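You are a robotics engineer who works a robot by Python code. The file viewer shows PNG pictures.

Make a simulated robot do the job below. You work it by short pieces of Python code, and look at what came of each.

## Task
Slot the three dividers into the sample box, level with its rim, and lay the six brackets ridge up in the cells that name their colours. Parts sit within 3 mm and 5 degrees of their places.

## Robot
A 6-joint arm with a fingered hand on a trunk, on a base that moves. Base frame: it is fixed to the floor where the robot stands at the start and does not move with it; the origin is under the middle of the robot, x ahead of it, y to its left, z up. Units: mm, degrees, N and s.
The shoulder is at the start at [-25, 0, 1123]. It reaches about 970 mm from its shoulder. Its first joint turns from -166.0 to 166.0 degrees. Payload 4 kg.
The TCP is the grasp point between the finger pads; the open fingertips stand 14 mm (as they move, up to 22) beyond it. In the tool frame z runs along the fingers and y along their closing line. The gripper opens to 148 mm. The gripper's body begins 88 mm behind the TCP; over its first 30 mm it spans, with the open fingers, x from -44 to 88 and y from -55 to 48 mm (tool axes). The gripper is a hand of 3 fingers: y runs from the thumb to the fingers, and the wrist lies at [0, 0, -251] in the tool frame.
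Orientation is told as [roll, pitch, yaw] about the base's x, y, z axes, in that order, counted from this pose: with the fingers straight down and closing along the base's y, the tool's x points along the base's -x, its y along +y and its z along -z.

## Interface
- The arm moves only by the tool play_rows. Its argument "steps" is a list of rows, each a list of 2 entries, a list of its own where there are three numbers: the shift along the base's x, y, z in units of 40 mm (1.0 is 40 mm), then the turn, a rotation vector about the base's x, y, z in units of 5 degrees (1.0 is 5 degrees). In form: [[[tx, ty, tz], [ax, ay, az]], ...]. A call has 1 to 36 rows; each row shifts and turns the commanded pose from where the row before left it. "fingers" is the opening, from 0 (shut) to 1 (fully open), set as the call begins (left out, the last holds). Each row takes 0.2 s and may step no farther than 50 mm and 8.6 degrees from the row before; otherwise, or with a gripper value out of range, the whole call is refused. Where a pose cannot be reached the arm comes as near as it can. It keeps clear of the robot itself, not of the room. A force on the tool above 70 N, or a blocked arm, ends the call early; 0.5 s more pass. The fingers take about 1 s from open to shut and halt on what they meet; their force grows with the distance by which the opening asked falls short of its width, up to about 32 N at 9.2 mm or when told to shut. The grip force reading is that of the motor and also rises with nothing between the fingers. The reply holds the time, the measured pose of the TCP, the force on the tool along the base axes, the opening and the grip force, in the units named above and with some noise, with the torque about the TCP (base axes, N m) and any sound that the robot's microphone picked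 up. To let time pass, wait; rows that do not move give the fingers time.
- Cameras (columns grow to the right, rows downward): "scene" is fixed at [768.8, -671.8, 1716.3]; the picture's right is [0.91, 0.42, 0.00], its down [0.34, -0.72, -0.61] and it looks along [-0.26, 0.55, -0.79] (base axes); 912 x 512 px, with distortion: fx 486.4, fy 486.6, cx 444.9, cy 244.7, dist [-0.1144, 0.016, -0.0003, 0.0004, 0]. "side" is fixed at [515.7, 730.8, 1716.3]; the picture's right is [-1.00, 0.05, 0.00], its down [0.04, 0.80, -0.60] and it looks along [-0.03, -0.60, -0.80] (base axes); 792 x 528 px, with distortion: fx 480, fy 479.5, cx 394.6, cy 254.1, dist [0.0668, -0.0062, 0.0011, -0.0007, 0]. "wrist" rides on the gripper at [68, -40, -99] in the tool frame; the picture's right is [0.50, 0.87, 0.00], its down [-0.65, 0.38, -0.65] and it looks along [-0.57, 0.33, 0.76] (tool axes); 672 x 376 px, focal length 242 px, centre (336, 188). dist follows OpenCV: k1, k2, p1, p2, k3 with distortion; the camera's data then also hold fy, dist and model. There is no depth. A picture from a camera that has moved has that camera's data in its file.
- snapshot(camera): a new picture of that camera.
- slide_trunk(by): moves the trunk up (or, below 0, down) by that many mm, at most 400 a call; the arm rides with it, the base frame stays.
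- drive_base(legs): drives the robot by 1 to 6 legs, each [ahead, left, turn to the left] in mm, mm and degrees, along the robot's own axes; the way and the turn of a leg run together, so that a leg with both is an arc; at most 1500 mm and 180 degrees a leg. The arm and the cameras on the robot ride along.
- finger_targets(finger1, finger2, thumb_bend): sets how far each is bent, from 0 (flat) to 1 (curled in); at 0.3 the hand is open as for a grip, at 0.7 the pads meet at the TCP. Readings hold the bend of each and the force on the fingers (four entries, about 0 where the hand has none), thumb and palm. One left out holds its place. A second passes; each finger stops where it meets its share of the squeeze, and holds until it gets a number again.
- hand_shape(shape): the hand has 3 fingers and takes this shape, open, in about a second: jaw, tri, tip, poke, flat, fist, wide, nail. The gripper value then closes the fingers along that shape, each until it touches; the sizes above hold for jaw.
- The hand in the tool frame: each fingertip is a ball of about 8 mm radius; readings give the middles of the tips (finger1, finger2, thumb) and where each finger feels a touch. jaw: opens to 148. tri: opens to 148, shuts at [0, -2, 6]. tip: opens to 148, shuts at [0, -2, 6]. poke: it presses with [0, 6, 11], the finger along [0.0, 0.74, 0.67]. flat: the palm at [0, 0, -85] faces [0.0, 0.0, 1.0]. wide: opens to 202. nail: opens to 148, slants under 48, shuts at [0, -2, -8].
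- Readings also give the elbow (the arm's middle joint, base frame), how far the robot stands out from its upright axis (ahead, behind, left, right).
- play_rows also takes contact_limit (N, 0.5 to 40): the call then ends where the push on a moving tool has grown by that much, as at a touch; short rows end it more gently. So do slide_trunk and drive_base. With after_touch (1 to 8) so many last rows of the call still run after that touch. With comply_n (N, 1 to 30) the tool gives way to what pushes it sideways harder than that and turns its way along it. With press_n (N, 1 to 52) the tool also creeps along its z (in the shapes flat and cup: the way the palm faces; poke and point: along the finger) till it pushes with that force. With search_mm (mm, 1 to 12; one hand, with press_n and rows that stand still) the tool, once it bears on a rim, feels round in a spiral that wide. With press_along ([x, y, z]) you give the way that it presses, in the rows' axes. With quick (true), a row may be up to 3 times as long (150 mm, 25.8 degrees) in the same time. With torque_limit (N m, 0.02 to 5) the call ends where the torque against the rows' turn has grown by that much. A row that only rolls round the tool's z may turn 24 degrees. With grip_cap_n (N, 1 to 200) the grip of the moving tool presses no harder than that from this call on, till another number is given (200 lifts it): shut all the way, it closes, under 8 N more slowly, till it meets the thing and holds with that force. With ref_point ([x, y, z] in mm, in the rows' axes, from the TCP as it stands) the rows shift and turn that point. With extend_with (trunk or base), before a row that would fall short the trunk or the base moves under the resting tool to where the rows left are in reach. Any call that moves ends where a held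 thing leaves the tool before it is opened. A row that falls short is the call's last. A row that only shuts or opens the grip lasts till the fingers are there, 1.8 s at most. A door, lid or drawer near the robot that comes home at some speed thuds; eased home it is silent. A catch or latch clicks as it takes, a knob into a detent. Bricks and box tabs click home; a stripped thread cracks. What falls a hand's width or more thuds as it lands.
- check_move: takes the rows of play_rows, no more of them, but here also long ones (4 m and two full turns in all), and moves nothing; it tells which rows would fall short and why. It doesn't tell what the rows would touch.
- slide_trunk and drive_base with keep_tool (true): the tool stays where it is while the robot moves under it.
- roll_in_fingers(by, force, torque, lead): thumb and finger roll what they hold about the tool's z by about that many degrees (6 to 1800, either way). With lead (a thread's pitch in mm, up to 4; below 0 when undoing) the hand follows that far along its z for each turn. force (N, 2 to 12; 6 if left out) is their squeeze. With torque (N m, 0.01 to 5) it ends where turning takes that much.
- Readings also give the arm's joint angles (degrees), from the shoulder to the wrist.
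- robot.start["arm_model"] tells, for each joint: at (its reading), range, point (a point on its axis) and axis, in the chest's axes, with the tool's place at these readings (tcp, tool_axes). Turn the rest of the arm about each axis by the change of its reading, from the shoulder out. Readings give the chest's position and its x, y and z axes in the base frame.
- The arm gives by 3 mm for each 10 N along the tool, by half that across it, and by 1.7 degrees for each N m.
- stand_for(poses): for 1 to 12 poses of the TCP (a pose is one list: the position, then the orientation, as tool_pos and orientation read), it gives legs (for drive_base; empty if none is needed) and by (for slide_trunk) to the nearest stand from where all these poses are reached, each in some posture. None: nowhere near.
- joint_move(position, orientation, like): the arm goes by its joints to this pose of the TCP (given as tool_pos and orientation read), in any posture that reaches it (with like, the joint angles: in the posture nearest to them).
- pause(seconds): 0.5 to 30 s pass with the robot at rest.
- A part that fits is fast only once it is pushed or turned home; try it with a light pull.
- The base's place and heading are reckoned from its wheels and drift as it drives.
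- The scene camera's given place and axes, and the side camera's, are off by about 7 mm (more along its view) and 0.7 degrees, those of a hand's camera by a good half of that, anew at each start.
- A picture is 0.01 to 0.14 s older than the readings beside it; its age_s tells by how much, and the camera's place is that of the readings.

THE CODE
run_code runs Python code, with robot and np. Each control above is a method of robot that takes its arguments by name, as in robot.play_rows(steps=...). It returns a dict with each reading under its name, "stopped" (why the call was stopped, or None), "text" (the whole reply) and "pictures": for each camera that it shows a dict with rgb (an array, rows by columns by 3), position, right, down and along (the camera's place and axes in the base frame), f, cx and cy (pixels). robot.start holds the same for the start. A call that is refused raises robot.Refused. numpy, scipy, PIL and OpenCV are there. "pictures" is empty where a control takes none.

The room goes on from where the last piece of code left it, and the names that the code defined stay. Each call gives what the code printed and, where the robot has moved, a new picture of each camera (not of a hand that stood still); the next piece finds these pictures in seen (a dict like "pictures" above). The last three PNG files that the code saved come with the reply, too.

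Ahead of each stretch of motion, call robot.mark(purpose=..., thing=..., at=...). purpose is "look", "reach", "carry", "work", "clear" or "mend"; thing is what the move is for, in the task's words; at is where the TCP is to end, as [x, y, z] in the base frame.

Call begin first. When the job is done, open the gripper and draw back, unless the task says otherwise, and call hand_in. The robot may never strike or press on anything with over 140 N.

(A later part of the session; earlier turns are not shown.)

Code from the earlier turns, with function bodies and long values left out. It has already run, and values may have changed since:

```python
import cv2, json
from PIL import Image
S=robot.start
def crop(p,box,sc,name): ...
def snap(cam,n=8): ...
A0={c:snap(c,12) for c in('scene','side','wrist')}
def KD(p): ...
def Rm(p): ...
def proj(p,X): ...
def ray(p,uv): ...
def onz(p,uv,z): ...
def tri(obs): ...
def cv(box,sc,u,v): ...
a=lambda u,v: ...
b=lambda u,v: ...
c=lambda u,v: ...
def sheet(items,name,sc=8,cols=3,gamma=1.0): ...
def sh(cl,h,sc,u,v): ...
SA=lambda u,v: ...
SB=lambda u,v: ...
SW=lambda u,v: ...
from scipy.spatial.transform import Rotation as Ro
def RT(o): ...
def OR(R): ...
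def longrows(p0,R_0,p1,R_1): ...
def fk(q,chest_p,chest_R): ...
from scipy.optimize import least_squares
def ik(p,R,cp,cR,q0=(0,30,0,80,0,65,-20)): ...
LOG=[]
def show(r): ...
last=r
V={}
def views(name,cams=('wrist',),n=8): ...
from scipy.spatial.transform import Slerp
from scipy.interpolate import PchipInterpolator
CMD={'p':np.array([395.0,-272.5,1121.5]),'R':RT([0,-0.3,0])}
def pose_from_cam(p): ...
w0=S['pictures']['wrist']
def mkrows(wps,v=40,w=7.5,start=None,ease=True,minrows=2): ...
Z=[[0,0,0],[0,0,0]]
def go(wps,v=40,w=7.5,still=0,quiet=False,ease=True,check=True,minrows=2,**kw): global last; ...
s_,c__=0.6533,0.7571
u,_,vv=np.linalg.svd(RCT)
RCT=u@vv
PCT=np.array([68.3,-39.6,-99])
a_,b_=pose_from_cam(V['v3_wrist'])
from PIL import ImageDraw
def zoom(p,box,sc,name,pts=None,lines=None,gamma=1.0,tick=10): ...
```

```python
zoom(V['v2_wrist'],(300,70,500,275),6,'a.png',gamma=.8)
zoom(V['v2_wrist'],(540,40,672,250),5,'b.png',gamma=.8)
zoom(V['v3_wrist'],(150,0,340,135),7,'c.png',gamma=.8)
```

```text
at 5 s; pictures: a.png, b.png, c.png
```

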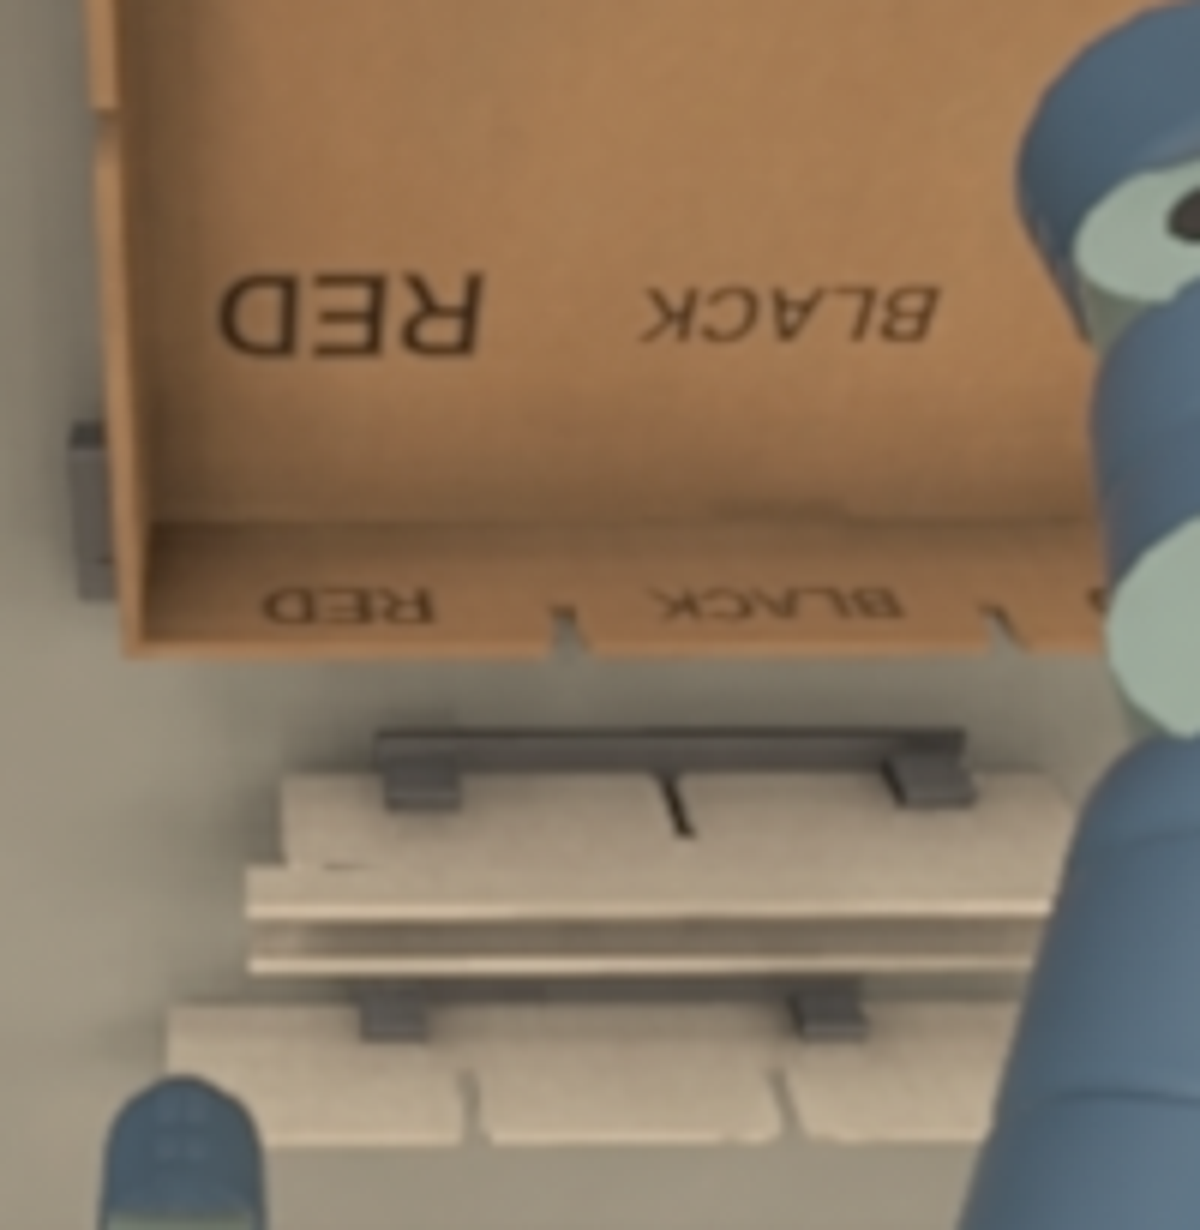

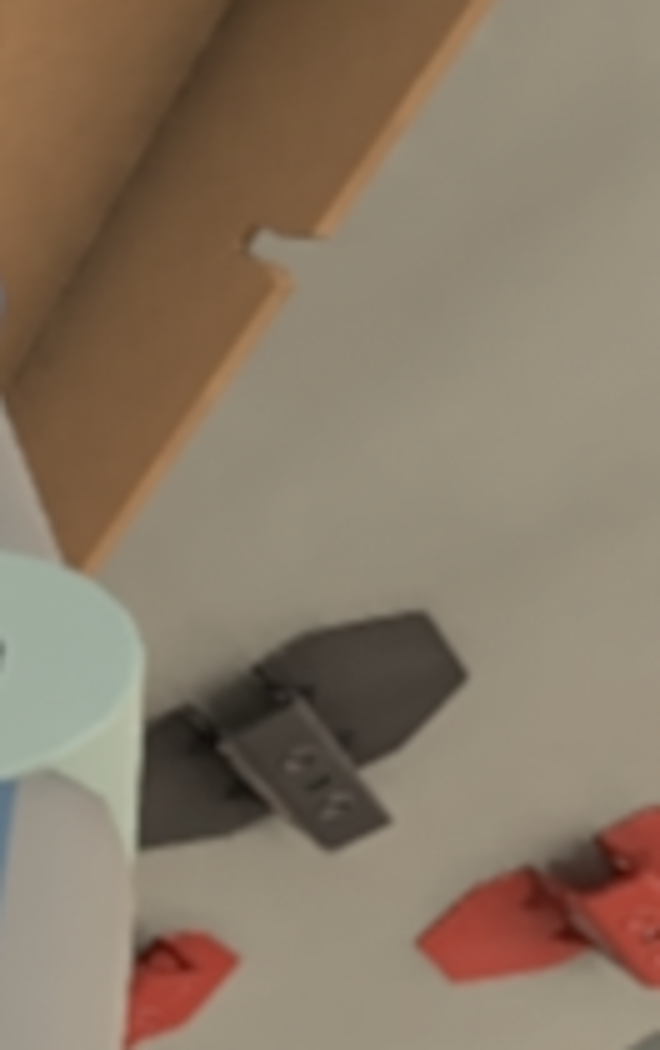

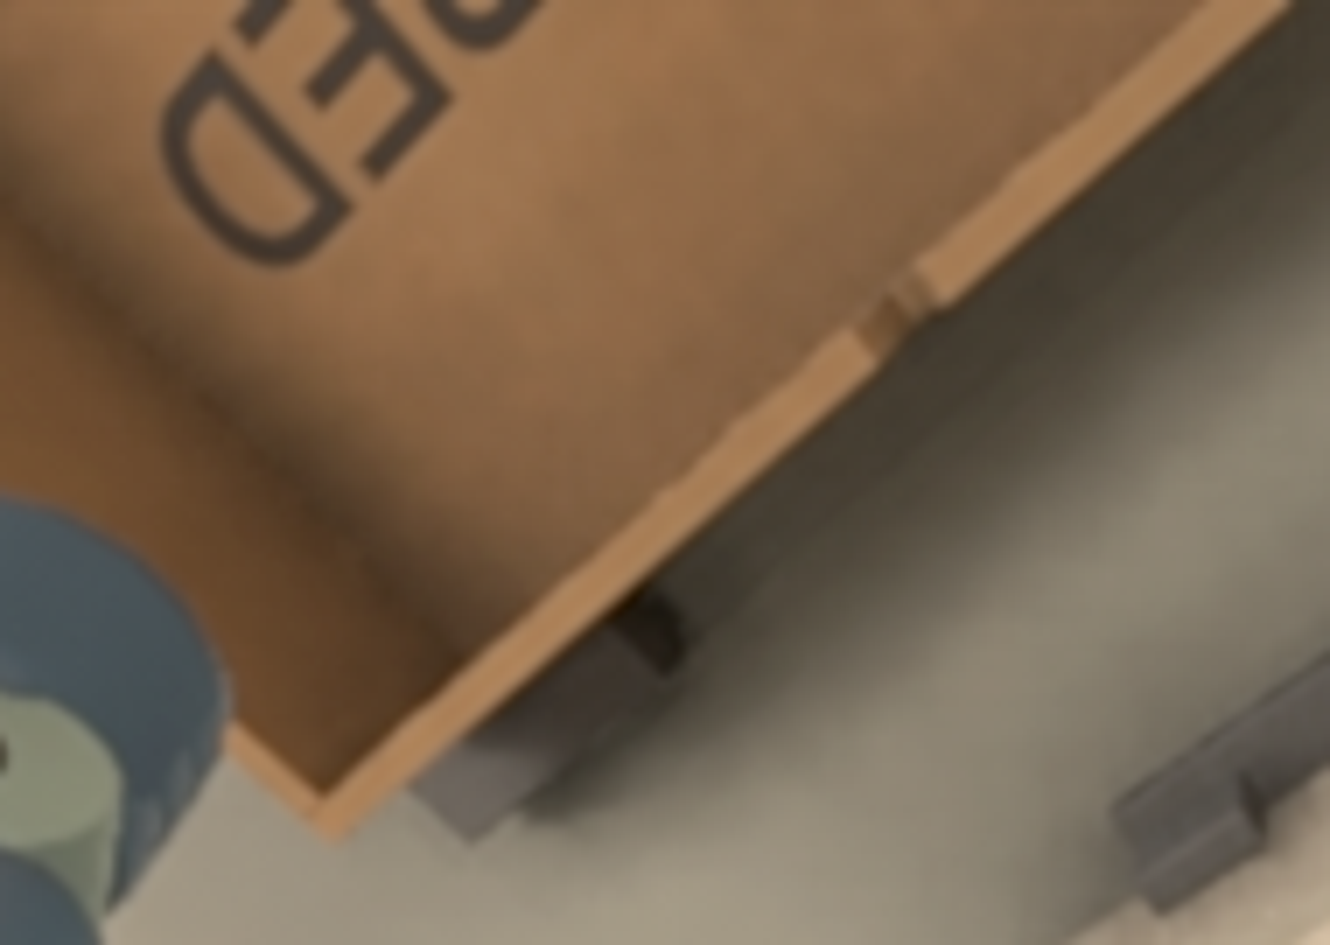

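```python
V['s0_wrist']=A0['wrist'];V['s0_scene']=A0['scene'];V['s0_side']=A0['side']
PAR=dict(bx=457.,by=-16.,byaw=15.,bz=902.,L=283.,W=219.,t=4.,H=55.,pitch=93.,mouth=10.,
 lx=736.,ly=58.,lyaw=15.,lz=904.,llean=0.,LL=298.,LB=273.,dH=52.,dt=4.,eH=14.,
 ax=640.,ay=32.,ayaw=15.,alean=0.,cx=660.,cy=40.,cyaw=15.,clean=0.,SL=234.,SB=209.)
PRI={}
for c_,(a_,b_) in dict(scene=(7,.7),side=(7,.7),wrist=(4,.4)).items():
    for i in range(6): PAR[f'{c_}{i}']=0.;PRI[f'{c_}{i}']=(0,a_ if i<3 else b_)
def addview(n,a_=.6,b_=.08):
    for i in range(6): PAR[f'{n}_{i}']=0.;PRI[f'{n}_{i}']=(0,a_ if i<3 else b_)
addview('s0_wrist',3,.2)
for n in('v1_wrist','v2_wrist','v3_wrist'):addview(n)
for k in('llean','alean','clean'):PRI[k]=(0,2)
def cam(n,P=None,p=None):
    P=P or PAR;p=p or V[n];typ=n.split('_')[-1];R=Rm(p)
    d=np.array([P[f'{typ}{i}'] for i in range(6)]);pos=p['position']+R.T@d[:3];R=Ro.from_rotvec(d[3:],degrees=True).as_matrix()@R
    if f'{n}_0' in P:
        e=np.array([P[f'{n}_{i}'] for i in range(6)]);pos=pos+e[:3];R=R@Ro.from_rotvec(e[3:],degrees=True).as_matrix().T
    q={k:p[k] for k in p if k not in('position','right','down','along')};q.update(position=pos,right=R[0],down=R[1],along=R[2]);return q
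def fproj(p,X):
    R=np.array([p['right'],p['down'],p['along']]);c=(np.atleast_2d(X)-p['position'])@R.T;x=c[:,0]/c[:,2];y=c[:,1]/c[:,2]
    if 'dist' in p:
        k1,k2,p1,p2,k3=p['dist'];r2=x*x+y*y;g=1+k1*r2+k2*r2*r2+k3*r2**3
        x,y=x*g+2*p1*x*y+p2*(r2+2*x*x),y*g+p1*(r2+2*y*y)+2*p2*x*y
    return np.c_[p['f']*x+p['cx'],p.get('fy',p['f'])*y+p['cy']]
def Rz(a): a=np.radians(a);return np.array([[np.cos(a),-np.sin(a),0],[np.sin(a),np.cos(a),0],[0,0,1]])
def Ry(a): a=np.radians(a);return np.array([[np.cos(a),0,np.sin(a)],[0,1,0],[-np.sin(a),0,np.cos(a)]])
def B(P,q): return np.array(q,float)@Rz(P['byaw']).T+[P['bx'],P['by'],P['bz']]
def Dv(P,k,q): return np.array(q,float)@(Rz(P[k+'yaw'])@Ry(P[k+'lean'])).T+[P[k+'x'],P[k+'y'],P['lz']]
PT=dict(
 FRo=lambda P:B(P,[P['W']/2,-P['L']/2,0]),FLo=lambda P:B(P,[P['W']/2,P['L']/2,0]),NRo=lambda P:B(P,[-P['W']/2,-P['L']/2,0]),NLo=lambda P:B(P,[-P['W']/2,P['L']/2,0]),
 FRi=lambda P:B(P,[P['W']/2-P['t'],-P['L']/2+P['t'],0]),NRi=lambda P:B(P,[-P['W']/2+P['t'],-P['L']/2+P['t'],0]),
 FRf=lambda P:B(P,[P['W']/2-P['t'],-P['L']/2+P['t'],-P['H']]),
 fr1=lambda P:B(P,[P['W']/2,-P['pitch']/2-P['mouth']/2,0]),fr2=lambda P:B(P,[P['W']/2,-P['pitch']/2+P['mouth']/2,0]),
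 fl1=lambda P:B(P,[P['W']/2,P['pitch']/2-P['mouth']/2,0]),fl2=lambda P:B(P,[P['W']/2,P['pitch']/2+P['mouth']/2,0]),
 l1=lambda P:B(P,[-P['mouth']/2,P['L']/2,0]),l2=lambda P:B(P,[P['mouth']/2,P['L']/2,0]),
 r1=lambda P:B(P,[-P['mouth']/2,-P['L']/2,0]),r2=lambda P:B(P,[P['mouth']/2,-P['L']/2,0]))
for k,Ln,Bn in(('l','LL','LB'),('a','SL','SB'),('c','SL','SB')):
    for sn,s in(('R',-1),('L',1)):
        PT[k+sn+'f']=lambda P,k=k,s=s,Ln=Ln:Dv(P,k,[P['dt']/2,s*P[Ln]/2,0])
        PT[k+sn+'n']=lambda P,k=k,s=s,Ln=Ln:Dv(P,k,[-P['dt']/2,s*P[Ln]/2,0])
        PT[k+sn+'m']=lambda P,k=k,s=s,Ln=Ln:Dv(P,k,[0,s*P[Ln]/2,0])
        PT[k+sn+'e']=lambda P,k=k,s=s,Ln=Ln:Dv(P,k,[-P['dt']/2,s*P[Ln]/2,-P['eH']])
        PT[k+sn+'i']=lambda P,k=k,s=s,Bn=Bn:Dv(P,k,[-P['dt']/2,s*P[Bn]/2,-P['eH']])
        PT[k+sn+'b']=lambda P,k=k,s=s,Bn=Bn:Dv(P,k,[-P['dt']/2,s*P[Bn]/2,-P['dH']])
OBS=[]
def ob(n,box,sc,**kw):
    for k,(u,v) in kw.items():OBS.append((n,k,cv(box,sc,u,v)))
ob('s0_scene',(360,140),5,NLo=(245,99),FLo=(695,148),FRo=(621,634),NRo=(98,564))
ob('s0_scene',(500,165),8,lLm=(597,95),lRm=(590,935),aLm=(254,131),aRm=(199,775),cLm=(325,140),cRm=(281,778))
ob('s0_side',(250,140),5,NLo=(1120,509),FLo=(635,632),FRo=(474,175),NRo=(896,87))
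ob('s0_side',(255,175),8,lRm=(117,105),lLm=(297,930),aRm=(473,111),aLm=(652,725),cRm=(404,128),cLm=(575,750))
ob('s0_wrist',(290,110),5,FRo=(188,645),NRo=(353,224),FLo=(789,744))
ob('s0_wrist',(300,230),9,aLf=(1086,415),cLf=(1052,450),lLf=(1028,596),lRf=(74,470),aRb=(313,141))
ob('v1_wrist',(320,65),5,FRo=(136,721),NRo=(375,152),NRi=(388,176),NLo=(1253,397),aLf=(634,950),lLf=(584,1069),aRf=(140,868),cRf=(128,898),aRb=(163,785))
ob('v2_wrist',(300,70),6,FRo=(123,660),FRi=(143,638),FRf=(150,522),fr1=(545,660),fr2=(595,660),fl1=(990,655),fl2=(1037,655),r1=(92,108),r2=(96,140),aRf=(245,921),cRf=(248,976),aRe=(246,868),aRi=(288,866),aRb=(283,776),lRb=(170,1007))
ob('v2_wrist',(540,40),5,l1=(332,238),l2=(293,285))
ob('v3_wrist',(150,0),7,FRo=(335,843),FRi=(320,798),fr1=(876,368),fr2=(945,307))
ob('v3_wrist',(270,70),7,aRf=(120,701),aRn=(101,683),aRe=(112,630),aRi=(168,596),aRb=(193,478),cRf=(220,795),cRn=(202,773),cRe=(212,718),lRf=(360,1157),lRn=(345,1138),lRe=(350,1085),lRi=(392,1064),lRb=(400,930))
ob('v3_wrist',(420,0),7,aLf=(945,20),aLi=(730,43),aLb=(548,24),cLf=(973,235),cLn=(965,200),cLe=(890,186),lLf=(1353,703),lLn=(1348,682),lLe=(1260,641),lLi=(1155,686),lLb=(955,597))
def solve(resfun,keys,loss='soft_l1',fs=1.5):
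    def f(x):
        P=dict(PAR);P.update(zip(keys,x));return np.r_[resfun(P),[(P[k]-PRI[k][0])/PRI[k][1] for k in keys if k in PRI]]
    r=least_squares(f,[PAR[k] for k in keys],loss=loss,f_scale=fs,x_scale='jac');PAR.update(zip(keys,r.x))
    try: sd=np.sqrt(np.diag(np.linalg.pinv(r.jac.T@r.jac)))
    except: sd=np.zeros(len(keys))
    return dict(zip(keys,sd))
def res_pts(P):
    cs_={n:cam(n,P) for n in set(o[0] for o in OBS)}
    return np.concatenate([(fproj(cs_[n],PT[k](P))[0]-uv)/.4 for n,k,uv in OBS])
sd=solve(res_pts,list(PAR))
print(' '.join(f'{k}={PAR[k]:.2f}({sd[k]:.2f})' for k in PAR))
rr=res_pts(PAR).reshape(-1,2)*.4;print(np.sqrt((rr**2).mean()));print([(o[0],o[1],e.round(1).tolist()) for o,e in zip(OBS,rr) if np.abs(e).max()>.7])
```

```text
bx=454.11(2.22) by=-21.44(2.24) byaw=14.99(0.25) bz=901.29(3.91) L=285.81(1.37) W=218.51(1.00) t=4.63(0.29) H=46.02(1.22) pitch=94.84(0.71) mouth=9.64(0.29) lx=734.28(2.08) ly=54.61(2.15) lyaw=14.90(0.27) lz=901.37(3.91) llean=0.06(0.70) LL=298.86(1.53) LB=277.59(1.46) dH=47.85(0.56) dt=4.06(0.25) eH=12.83(0.32) ax=637.32(2.02) ay=28.24(2.08) ayaw=15.08(0.26) alean=0.02(0.49) cx=657.67(2.02) cy=34.54(2.09) cyaw=14.94(0.26) clean=-1.36(1.34) SL=232.49(1.16) SB=211.43(1.09) scene0=-3.85(4.25) scene1=1.27(4.11) scene2=3.13(3.81) scene3=0.12(0.21) scene4=0.06(0.25) scene5=-0.52(0.23) side0=0.22(5.07) side1=-4.71(5.20) side2=-2.90(5.23) side3=-0.06(0.24) side4=-0.02(0.23) side5=0.66(0.27) wrist0=0.27(2.10) wrist1=-0.46(3.04) wrist2=0.31(2.77) wrist3=-0.37(0.13) wrist4=-0.29(0.19) wrist5=-0.22(0.20) s0_wrist_0=-2.91(1.62) s0_wrist_1=-0.38(1.37) s0_wrist_2=0.63(1.88) s0_wrist_3=0.00(0.15) s0_wrist_4=-0.04(0.16) s0_wrist_5=-0.05(0.11) v1_wrist_0=0.16(0.56) v1_wrist_1=0.10(0.54) v1_wrist_2=0.20(0.56) v1_wrist_3=0.04(0.08) v1_wrist_4=-0.03(0.07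) v1_wrist_5=-0.02(0.06) v2_wrist_0=-0.06(0.49) v2_wrist_1=-0.15(0.48) v2_wrist_2=-0.79(0.61) v2_wrist_3=-0.05(0.08) v2_wrist_4=0.11(0.09) v2_wrist_5=-0.00(0.06) v3_wrist_0=0.03(0.58) v3_wrist_1=0.08(0.58) v3_wrist_2=0.39(0.59) v3_wrist_3=0.01(0.08) v3_wrist_4=-0.03(0.08) v3_wrist_5=0.03(0.07)
0.48184412478747574
[('v1_wrist', 'aRb', [-0.2, -0.8]), ('v2_wrist', 'r2', [0.1, 4.6]), ('v2_wrist', 'l2', [0.8, 0.2]), ('v3_wrist', 'cRe', [0.0, 0.8]), ('v3_wrist', 'cLn', [0.7, -0.2]), ('v3_wrist', 'cLe', [-1.0, -0.3]), ('v3_wrist', 'lLn', [0.5, -0.8])]
at 5 s; pictures: none, as the robot has not moved
```

```python
OBS[:]=[o for o in OBS if o[1]!='r2']
def blob(p,c,h,thr=None):
    g=p['f32'].mean(2);u,v=c;sub=g[v-h[1]:v+h[1]+1,u-h[0]:u+h[0]+1]
    lo=np.median(sub[h[1]-1:h[1]+2,h[0]-3:h[0]+4]);hi=np.percentile(sub,85);m=(sub<(lo+hi)/2).astype(np.uint8)
    n,lab=cv2.connectedComponents(m);m=(lab==lab[h[1],h[0]]).astype(np.uint8)
    cn=max(cv2.findContours(m,0,1)[0],key=len);e=cv2.fitEllipse(cv2.convexHull(cn));return np.array(e[0])+[u-h[0],v-h[1]],e[1]
for n in('v1_wrist','v2_wrist','v3_wrist'):
    print([np.round(blob(V[n],c,h)[0],2).tolist() for c,h in(((139,105),(18,10)),((505,104),(18,10)),((112,171),(36,16)),((523,171),(24,14)))])
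im=V['v2_wrist']['f32'];bl=im[...,2]-im[...,0]
FAR=[]
for v in(256,262,268,290,300,335,345,355):
    row=bl[v,295:365];t=(row.max()*.0+np.median(row[30:40])+np.median(row[:5]))/2;i=np.where(row>t)[0];a_,b_=i[0],i[-1]
    l=a_-(row[a_]-t)/(row[a_]-row[a_-1]);r_=b_+(row[b_]-t)/(row[b_]-row[b_+1]);FAR.append((295+(l+r_)/2,v,r_-l));print(np.round(FAR[-1],2))
zoom(V['v2_wrist'],(60,60,600,376),2.6,'a.png')
```

```text
[[138.61, 105.13], [505.11, 103.93], [120.45, 172.81], [522.58, 171.03]]
[[138.69, 105.08], [505.13, 103.98], [120.38, 172.9], [522.59, 171.09]]
[[138.67, 105.08], [505.22, 103.97], [120.53, 172.69], [522.63, 170.99]]
[329.7 256.   21.6]
[329.8 262.   25.6]
[329.9 268.   26.8]
[329.2 290.   25.3]
[329.  300.   27.4]
[327.9 335.   35.2]
[327.5 345.   37.7]
[327.2 355.   40.5]
at 5 s; pictures: a.png
```

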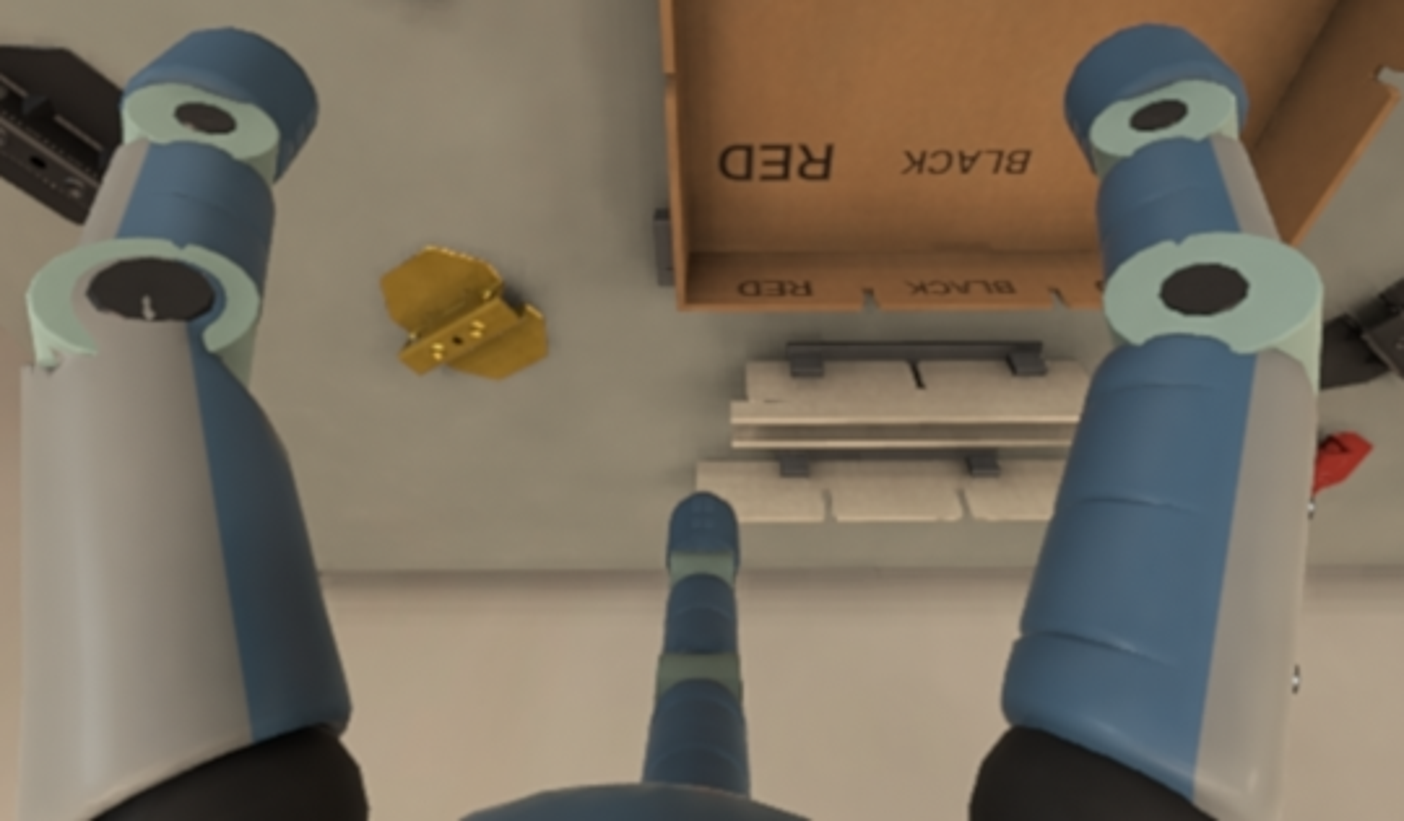

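```python
PRI['wrist0']=(4.1,.4);PAR['wrist0']=4.1
sd=solve(res_pts,list(PAR))
def rep(keys=None): print(' '.join(f'{k}={PAR[k]:.2f}({sd.get(k,0):.2f})' for k in (keys or PAR) if '_' not in k or keys))
rep();rr=res_pts(PAR).reshape(-1,2)*.4;print(np.sqrt((rr**2).mean()))
def toolcam(P=None):
    p=dict(V['v2_wrist']);p.update(position=PCT,right=RCT[0],down=RCT[1],along=RCT[2]);return cam('x_wrist',P,p)
def ballsil(c,X,r):
    d=np.array(X)-c['position'];D=np.linalg.norm(d);d/=D;e1=np.cross(d,[0,0,1.]);e1/=np.linalg.norm(e1);e2=np.cross(d,e1);th=np.linspace(0,2*np.pi,60)
    return fproj(c,X-d*r*r/D+r*np.sqrt(1-r*r/D/D)*(np.outer(np.cos(th),e1)+np.outer(np.sin(th),e2)))
tc=toolcam();tips=np.array(last['fingertips']);print(tc['position'])
L=[ballsil(tc,t,r) for t in tips for r in(8,10.5)]
ims=[zoom(V['v2_wrist'],b_,5,None,lines=L) for b_ in((95,55,195,155),(280,220,380,320),(455,55,555,155))]
o=Image.new('RGB',(1500,500));[o.paste(m,(500*i,0)) for i,m in enumerate(ims)];o.save('a.png')
tp,tR=pose_from_cam(V['v3_wrist']);W_=tips@tR.T+tp
ims=[zoom(V['v3_'+c_],b_,7,None,lines=[ballsil(cam('v3_'+c_),t,10.5) for t in W_]) for c_,b_ in(('scene',(465,140,575,250)),('side',(270,115,380,225)))]
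o=Image.new('RGB',(1540,770));[o.paste(m,(770*i,0)) for i,m in enumerate(ims)];o.save('b.png')
```

```text
bx=454.29(2.28) by=-17.61(0.96) byaw=14.76(0.21) bz=899.43(3.79) L=287.09(1.28) W=219.40(0.90) t=4.60(0.29) H=46.54(1.22) pitch=95.33(0.69) mouth=9.94(0.31) lx=736.07(1.88) ly=57.44(1.62) lyaw=14.66(0.24) lz=899.64(3.80) llean=-0.05(0.69) LL=300.19(1.45) LB=278.88(1.39) dH=48.11(0.55) dt=4.07(0.25) eH=12.91(0.32) ax=638.54(1.94) ay=31.42(1.26) ayaw=14.83(0.22) alean=-0.03(0.49) cx=659.01(1.92) cy=37.65(1.33) cyaw=14.70(0.23) clean=-1.43(1.35) SL=233.48(1.10) SB=212.35(1.04) scene0=-4.57(4.30) scene1=0.59(4.06) scene2=2.04(3.92) scene3=0.09(0.21) scene4=-0.06(0.24) scene5=-0.71(0.20) side0=-1.20(5.07) side1=-1.47(4.71) side2=-8.44(4.96) side3=0.01(0.23) side4=-0.06(0.23) side5=0.43(0.24) wrist0=4.02(0.40) wrist1=-1.40(3.05) wrist2=0.65(2.84) wrist3=-0.30(0.13) wrist4=-0.10(0.15) wrist5=-0.42(0.18)
0.3199356681310662
[ 70.9 -36.4 -97.6]
at 5 s; pictures: a.png, b.png
```

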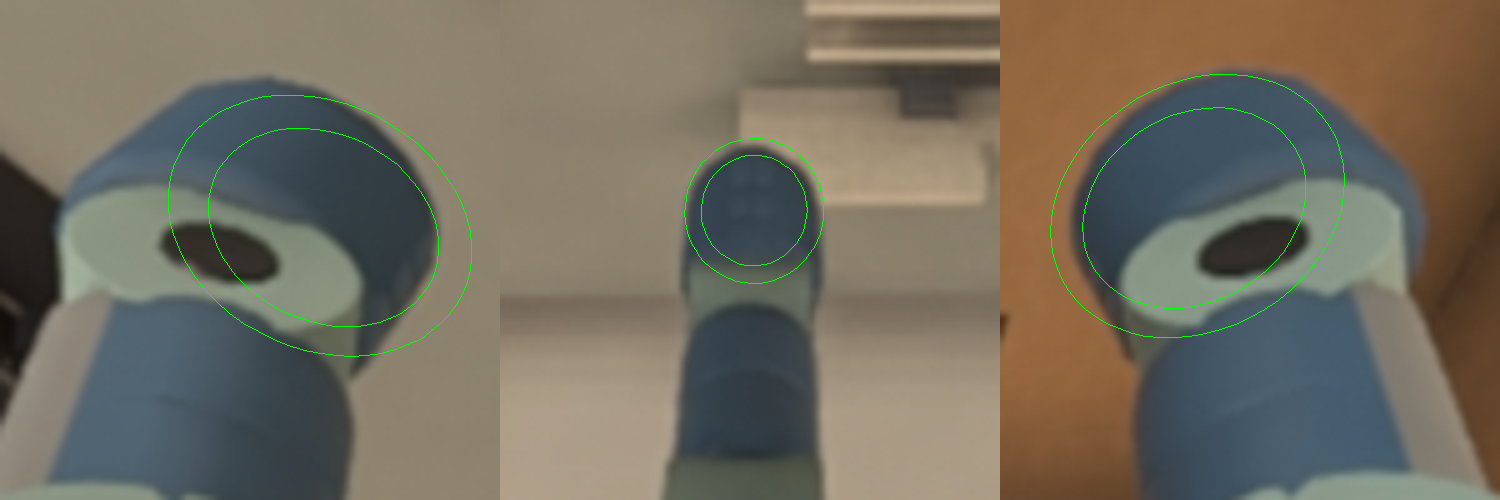

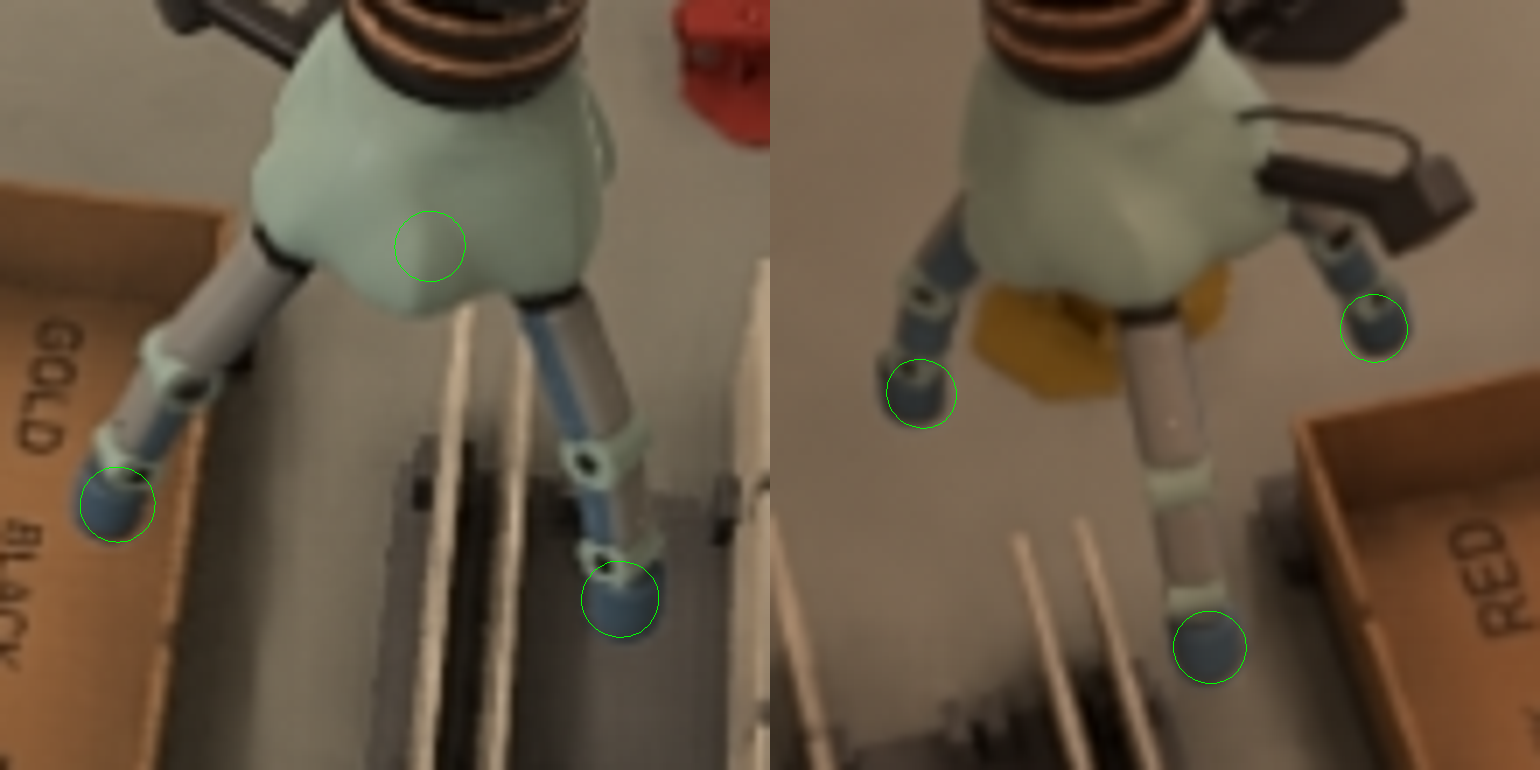

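```python
PRI['wrist1']=(-1.2,1.);PRI['wrist2']=(.6,1.)
sd=solve(res_pts,list(PAR));rep(['bx','by','byaw','bz','lx','ly','lyaw','lz'])
def now():
    p=robot.snapshot(camera='wrist')['pictures']['wrist'];a_,b_=pose_from_cam(p);return a_,b_
def pn(): a_,b_=now();print('now',a_,OR(b_).round(2).tolist(),'cmd',CMD['p'],OR(CMD['R']).round(2).tolist());return a_,b_
g=Dv(PAR,'l',[3.4,0,0]);print(g)
OFF=np.array([.5,-2.1,-1.0])   # measured minus commanded so far
go([(np.array([g[0]-25,g[1]-15,950])-OFF,(0,0,-71)),(np.array([g[0],g[1],925])-OFF,(0,0,PAR['lyaw']-90))],still=2,fingers=.32)
views('v4',('wrist','scene','side'));pn()
zoom(V['v4_wrist'],(0,0,672,376),2.2,'a.png')
```

```text
bx=454.36(1.15) by=-17.62(0.93) byaw=14.75(0.18) bz=899.53(1.37) lx=736.12(1.32) ly=57.40(1.26) lyaw=14.66(0.21) lz=899.74(1.46)
[739.4  58.3 899.7]
{'time_s': 7.4, 'stopped': None, 'tool_pos': [741.6, 58.9, 924.7], 'orientation': [0.0, 0.3, -75.3], 'contact_force': [-0.2, -0.6, 0.3], 'ft_torque': [-0.02, 0.04, 0.04], 'grip_width': 48.9, 'finger_force': 10.4, 'finger forces': [0.0, 0.0, 0.0, 0.0, 0.0, 0.0], 'fingertips': [[23.2, 13.2, 5.3], [-22.9, 13.5, 5.1], [0.3, -33.1, 4.8]], 'joint angles': [-4.1, 51.8, 0.0, 54.3, -0.2, 66.2, -10.5], 'robot x, y, heading': [96.4, 9.5, 0.0], 'chest position': [41.7, 10.3, 1127.4]}
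  extra {'mean force': [-0.27, 0.26, 0.08], "joints allow a turn about the tool's z of": [180.0, -160.0]}
  cmd [738.9  60.4 926. ] [  0.    0.  -75.3]
now [742.6  57.9 925.1] [-0.0, 0.28, -75.21] cmd [738.9  60.4 926. ] [0.0, 0.0, -75.34]
at 7 s; pictures: scene, wrist, side, a.png
```

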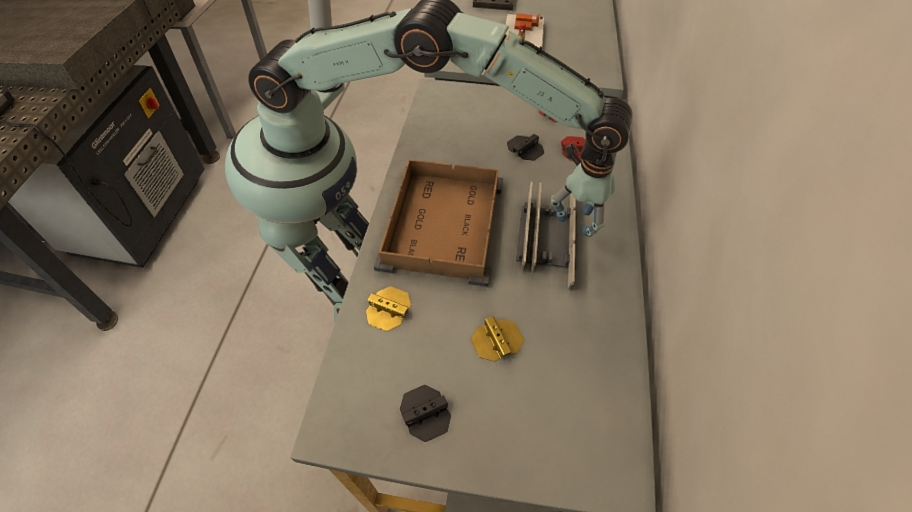

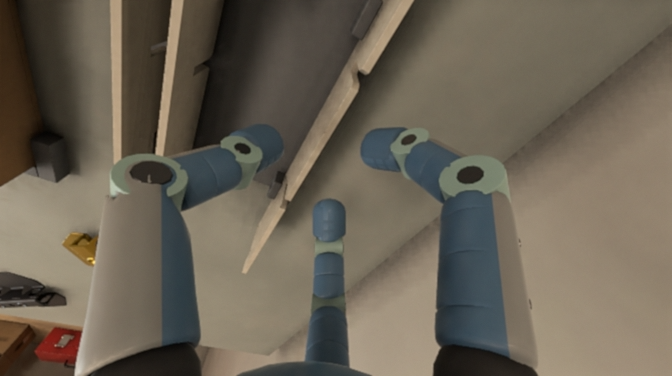

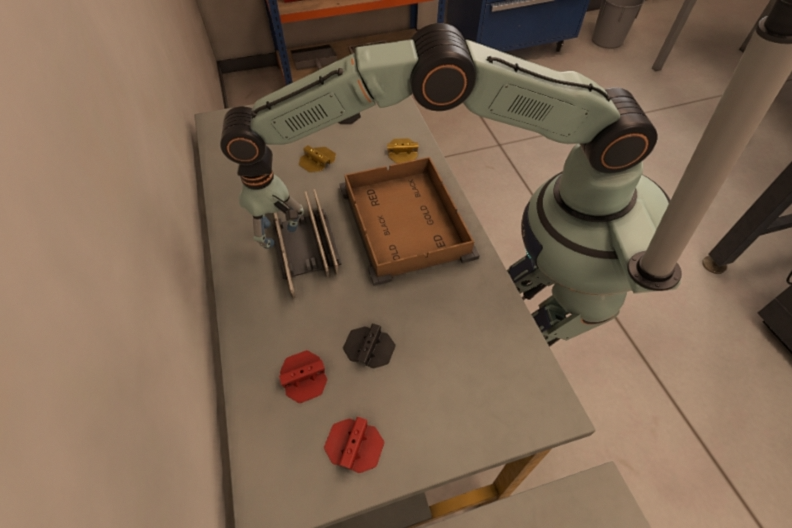

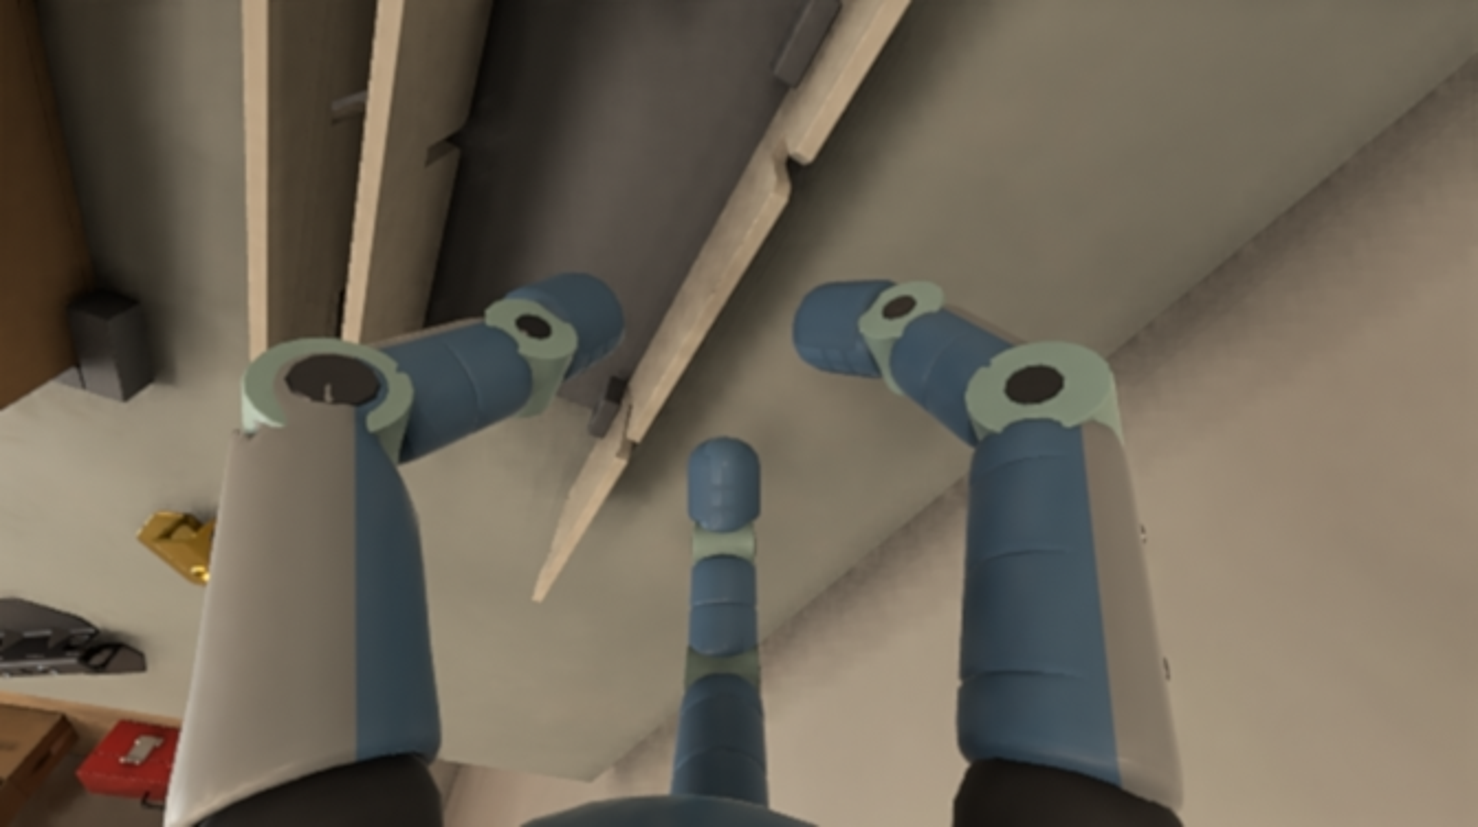

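```python
from scipy.ndimage import map_coordinates,gaussian_filter1d
def fingermask(n):
    p=V[n];im=p['f32'];m=((im[...,2]-im[...,0])>4)|((im[...,1]-im[...,0])>5);m=cv2.morphologyEx(m.astype(np.uint8),cv2.MORPH_OPEN,np.ones((3,3),np.uint8))
    for poly in p.get('mask',[[(64,376),(68,165),(100,120),(165,120),(195,300),(205,376)],[(432,376),(447,290),(480,170),(480,110),(545,110),(572,170),(560,376)]]):cv2.fillPoly(m,[np.array(poly,np.int32)],1)
    return cv2.dilate(m,np.ones((9,9),np.uint8))>0
def solids(P,divs):
    out=[];W,L,t,H=P['W'],P['L'],P['t'],P['H']+3;o=np.array([P['bx'],P['by'],P['bz']]);R=Rz(P['byaw'])
    for s in(-1,1):
        out.append((o,R,np.array([s*(W-t)/2,0,-H/2]),np.array([t/2,L/2,H/2])));out.append((o,R,np.array([0,s*(L-t)/2,-H/2]),np.array([W/2,t/2,H/2])))
    for k,(Ln,Bn) in divs.items():
        oo=Dv(P,k,[0,0,0]);R2=np.array([Dv(P,k,e)-oo for e in np.eye(3)]).T
        Ln,Bn=P[Ln],P[Bn]
        out.append((oo,R2,np.array([0,0,-P['dH']/2]),np.array([P['dt']/2,Bn/2,P['dH']/2])));out.append((oo,R2,np.array([0,0,-P['eH']/2]),np.array([P['dt']/2,Ln/2,P['eH']/2])))
    return out
def visible(cpos,X,sol):
    ok=np.ones(len(X),bool)
    for o,R,c,h in sol:
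        a=(cpos-o)@R-c;b=(X-o)@R-c;d=b-a;h=h-.15
        with np.errstate(all='ignore'):
            t1=(-h-a)/d;t2=(h-a)/d
        tn=np.minimum(t1,t2).max(1);tf=np.maximum(t1,t2).min(1);ok&=~((tn<tf)&(tn<.999)&(tf>0))
    return ok
ED={}
def boxedges():
    E={}
    for s in(-1,1):
        for nm,ins in(('o',0),('i',1)):
            for j,(a_,b_) in enumerate(((-1,-.4),(-.27,.27),(.4,1))):
                E[f'Bu{s}{nm}{j}']=lambda P,s=s,ins=ins,a_=a_,b_=b_:B(P,[[s*(P['W']/2-ins*P['t']),x*(P['L']/2-7),0] for x in(a_,b_)])
            for j,(a_,b_) in enumerate(((-1,-.08),(.08,1))):
                E[f'Bv{s}{nm}{j}']=lambda P,s=s,ins=ins,a_=a_,b_=b_:B(P,[[x*(P['W']/2-7),s*(P['L']/2-ins*P['t']),0] for x in(a_,b_)])
    return E
def divedges(k,Ln,Bn):
    E={}
    for s in(-1,1):
        for j,(a_,b_) in enumerate(((-1,-.38),(-.25,.25),(.38,1))):
            E[f'{k}t{s}{j}']=lambda P,s=s,a_=a_,b_=b_:Dv(P,k,[[s*P['dt']/2,x*(P[Ln]/2-2),0] for x in(a_,b_)])
    return E
def measure(n,E,sol,rng=2.5,step=5,minc=5,minsep=3.0,P=None):
    P=P or PAR;c=cam(n,P);im=V[n]['f32'];fm=fingermask(n) if n.endswith('wrist') else np.zeros(im.shape[:2],bool);out=[];hh,ww=fm.shape
    cand=[]
    for name,f in E.items():
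        A_,B_=f(P);ts=np.linspace(0,1,400);X=A_+np.outer(ts,B_-A_);z=(X-c['position'])@c['along'];uv=fproj(c,X)
        ok=(z>20)&(uv[:,0]>5)&(uv[:,0]<ww-6)&(uv[:,1]>5)&(uv[:,1]<hh-6)&visible(c['position'],X,sol)
        idx=[];lastuv=None
        for i in np.where(ok)[0]:
            if lastuv is None or np.linalg.norm(uv[i]-lastuv)>=step: idx.append(i);lastuv=uv[i]
        for i in idx:
            if fm[int(uv[i,1]+.5),int(uv[i,0]+.5)]:continue
            d=fproj(c,X[i]+(B_-A_)*1e-3)[0]-uv[i];d/=np.linalg.norm(d);nrm=np.array([-d[1],d[0]])
            ss=np.arange(-rng-2,rng+2.01,.2);prof=0
            for o in(-2,-1,0,1,2):
                q=uv[i]+np.outer(ss,nrm)+o*d;prof=prof+np.array([map_coordinates(im[...,ch],[q[:,1],q[:,0]],order=1,mode='nearest') for ch in range(3)])/5
            g=np.linalg.norm(gaussian_filter1d(prof,2.5,axis=1,order=1,mode='nearest'),axis=0)*5
            pk=[j for j in range(1,len(ss)-1) if abs(ss[j])<=rng and g[j]>g[j-1] and g[j]>=g[j+1] and g[j]>minc]
            if not pk:continue
            j=max(pk,key=lambda j:g[j]*np.exp(-(ss[j]/rng)**2*1.2));off=ss[j]+.2*.5*(g[j-1]-g[j+1])/(g[j-1]-2*g[j]+g[j+1])
            out.append((name,ts[i],uv[i]+off*nrm,nrm,g[j]))
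    G={}
    for name,t,uv,nrm,g in out:G.setdefault(name,[]).append((t,*uv,*nrm,g))
    return {k:(E[k],np.array(v)) for k,v in G.items()}
def res_edges(P,views_=None):
    r=[np.zeros(0)]
    for n,G in ED.items():
        if views_ and n not in views_:continue
        c=cam(n,P)
        for name,(f,M) in G.items():
            A_,B_=f(P);uv=fproj(c,A_+np.outer(M[:,0],B_-A_));sig=np.where(M[:,5]>14,.35,.8)*max(1,np.sqrt(len(M)/4))
            r.append(((uv-M[:,1:3])*M[:,3:5]).sum(1)/sig)
    return np.concatenate(r)
def overlay(n,E,box=(0,0,672,376),sc=2.2,name='a.png',gamma=.8,P=None):
    P=P or PAR;c=cam(n,P);L=[]
    for f in E.values():
        A_,B_=f(P);X=A_+np.outer(np.linspace(0,1,30),B_-A_);X=X[(X-c['position'])@c['along']>25]
        if len(X)>1:L.append(fproj(c,X))
    pts=[q for f,M in ED.get(n,{}).values() for q in M[:,1:3]]
    return zoom(V[n],box,sc,name,pts=pts,lines=L,gamma=gamma)
RACK=dict(l=('LL','LB'),a=('SL','SB'),c=('SL','SB'))
EALL=dict(boxedges());[EALL.update(divedges(k,*v)) for k,v in RACK.items()]
V['v4_wrist']['mask']=[[(72,376),(108,160),(175,150),(200,376)],[(432,376),(440,160),(510,160),(540,376)]]
addview('v4_wrist')
overlay('v4_wrist',EALL)
zoom(V['v4_wrist'],(220,0,430,290),4.5,'b.png')
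```

```text
at 7 s; pictures: a.png, b.png
```

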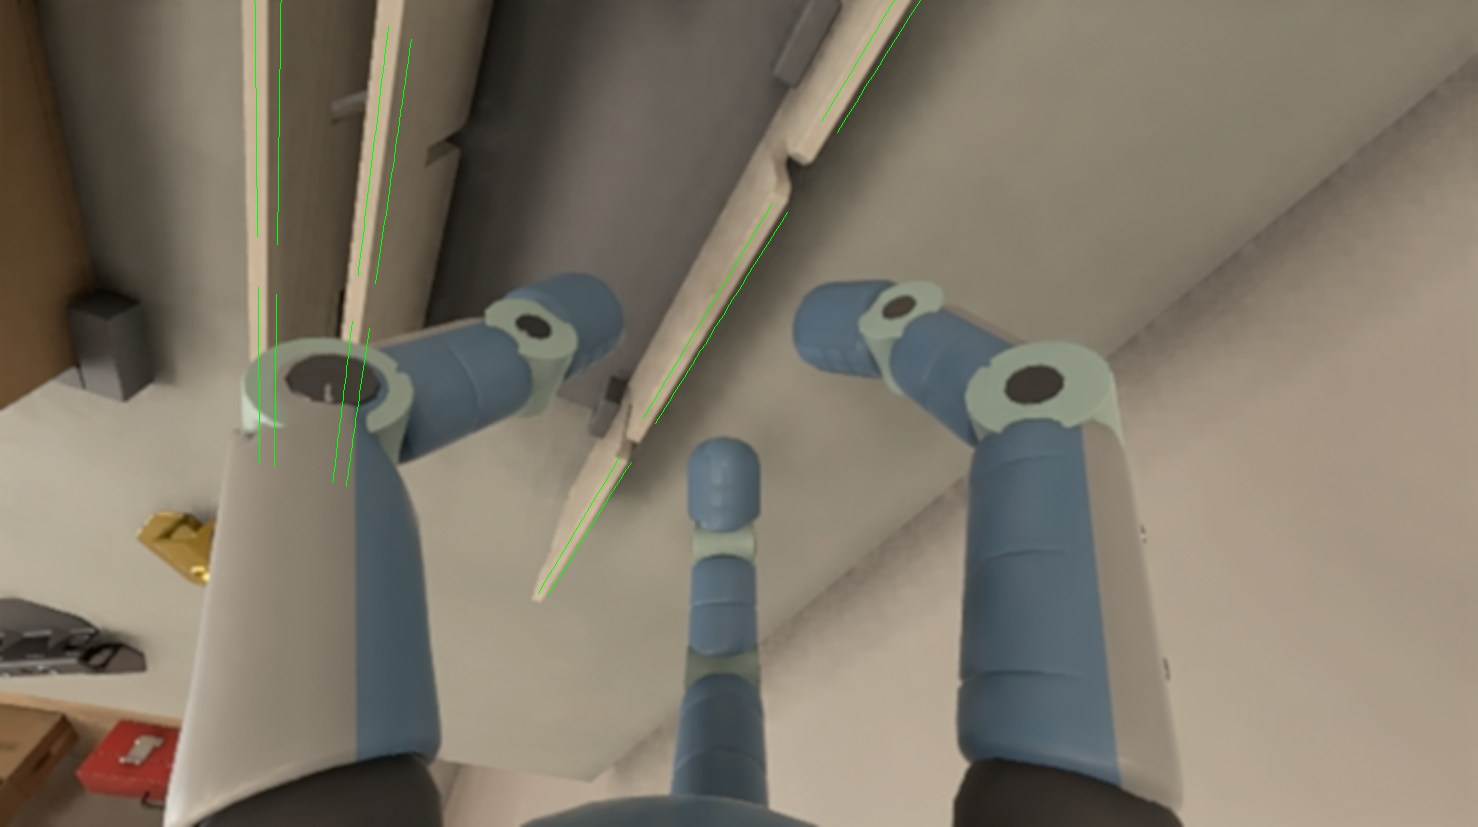

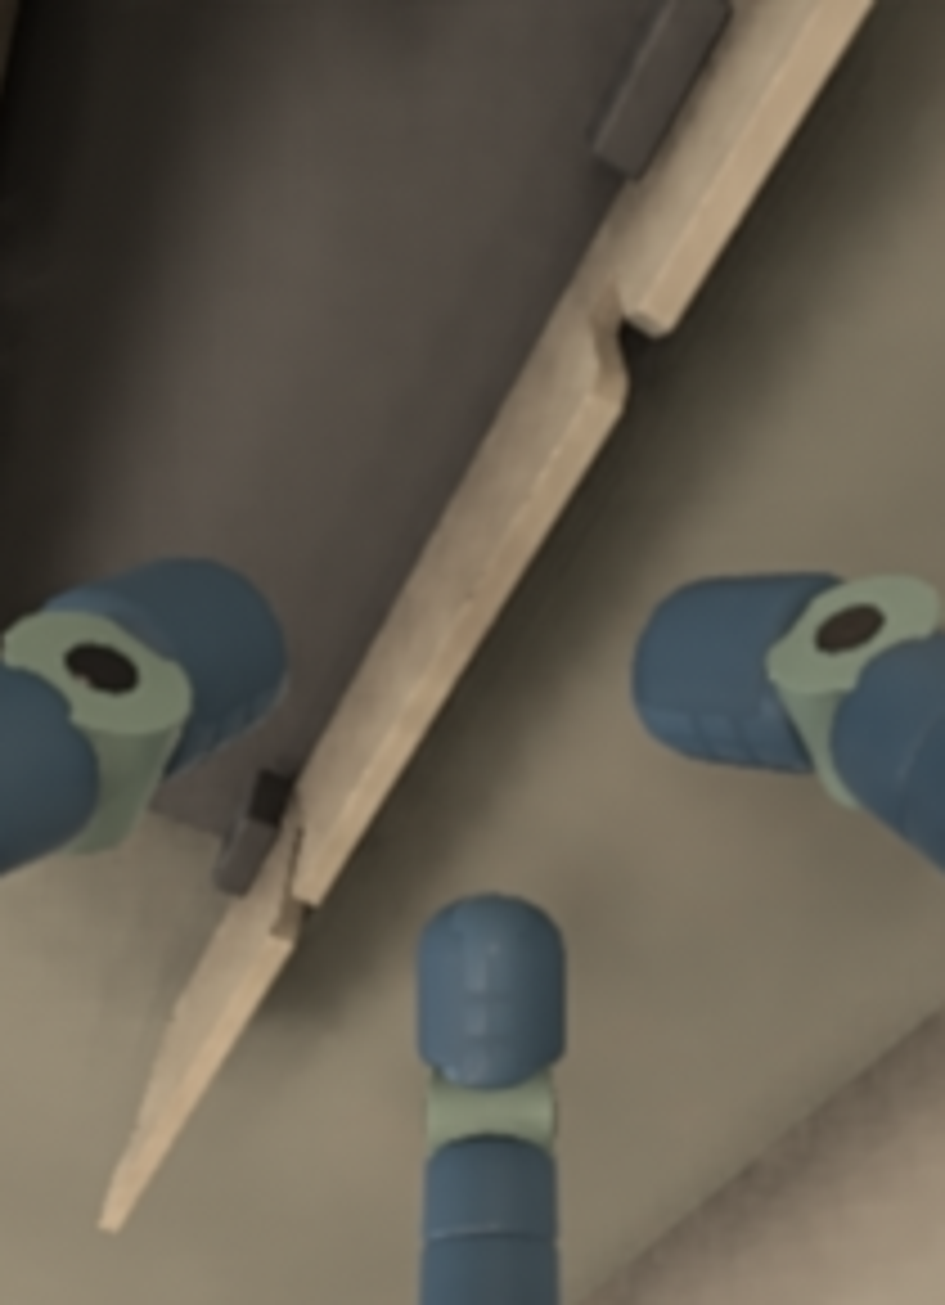

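```python
def shift(p,q,box):
    a_=p['f32'].mean(2)[box[1]:box[3],box[0]:box[2]].astype(np.float32);b_=q['f32'].mean(2)[box[1]:box[3],box[0]:box[2]].astype(np.float32)
    w=np.eye(2,3,dtype=np.float32);_,w=cv2.findTransformECC(a_,b_,w,cv2.MOTION_TRANSLATION,(3,100,1e-6));return w[:,2]
for i in range(2):
    r=robot.pause(seconds=.5);q=snap('wrist',4);a_,b_=pose_from_cam(q)
    print(r['time_s'],r['tool_pos'],r['orientation'],r['chest position'],a_,OR(b_).round(2).tolist(),shift(V['v4_wrist'],q,(100,0,420,110)).round(2).tolist(),r['fingertips'],r['finger_force'])
```

```text
7.9 [741.5, 58.8, 924.7] [0.0, 0.3, -75.3] [41.7, 10.3, 1127.4] [742.5  57.9 925.2] [0.0, 0.28, -75.19] [0.3400000035762787, 0.019999999552965164] [[27.5, 15.4, 7.2], [-27.4, 14.5, 5.9], [-0.2, -31.7, 5.5]] 0.1
8.4 [741.5, 58.8, 924.7] [0.0, 0.3, -75.3] [41.7, 10.3, 1127.4] [742.5  57.9 925.1] [-0.0, 0.28, -75.19] [0.36000001430511475, 0.05999999865889549] [[27.5, 16.1, 6.3], [-27.1, 16.3, 5.7], [-0.2, -31.7, 5.5]] 0.2
at 8 s; pictures: scene, wrist, side
```

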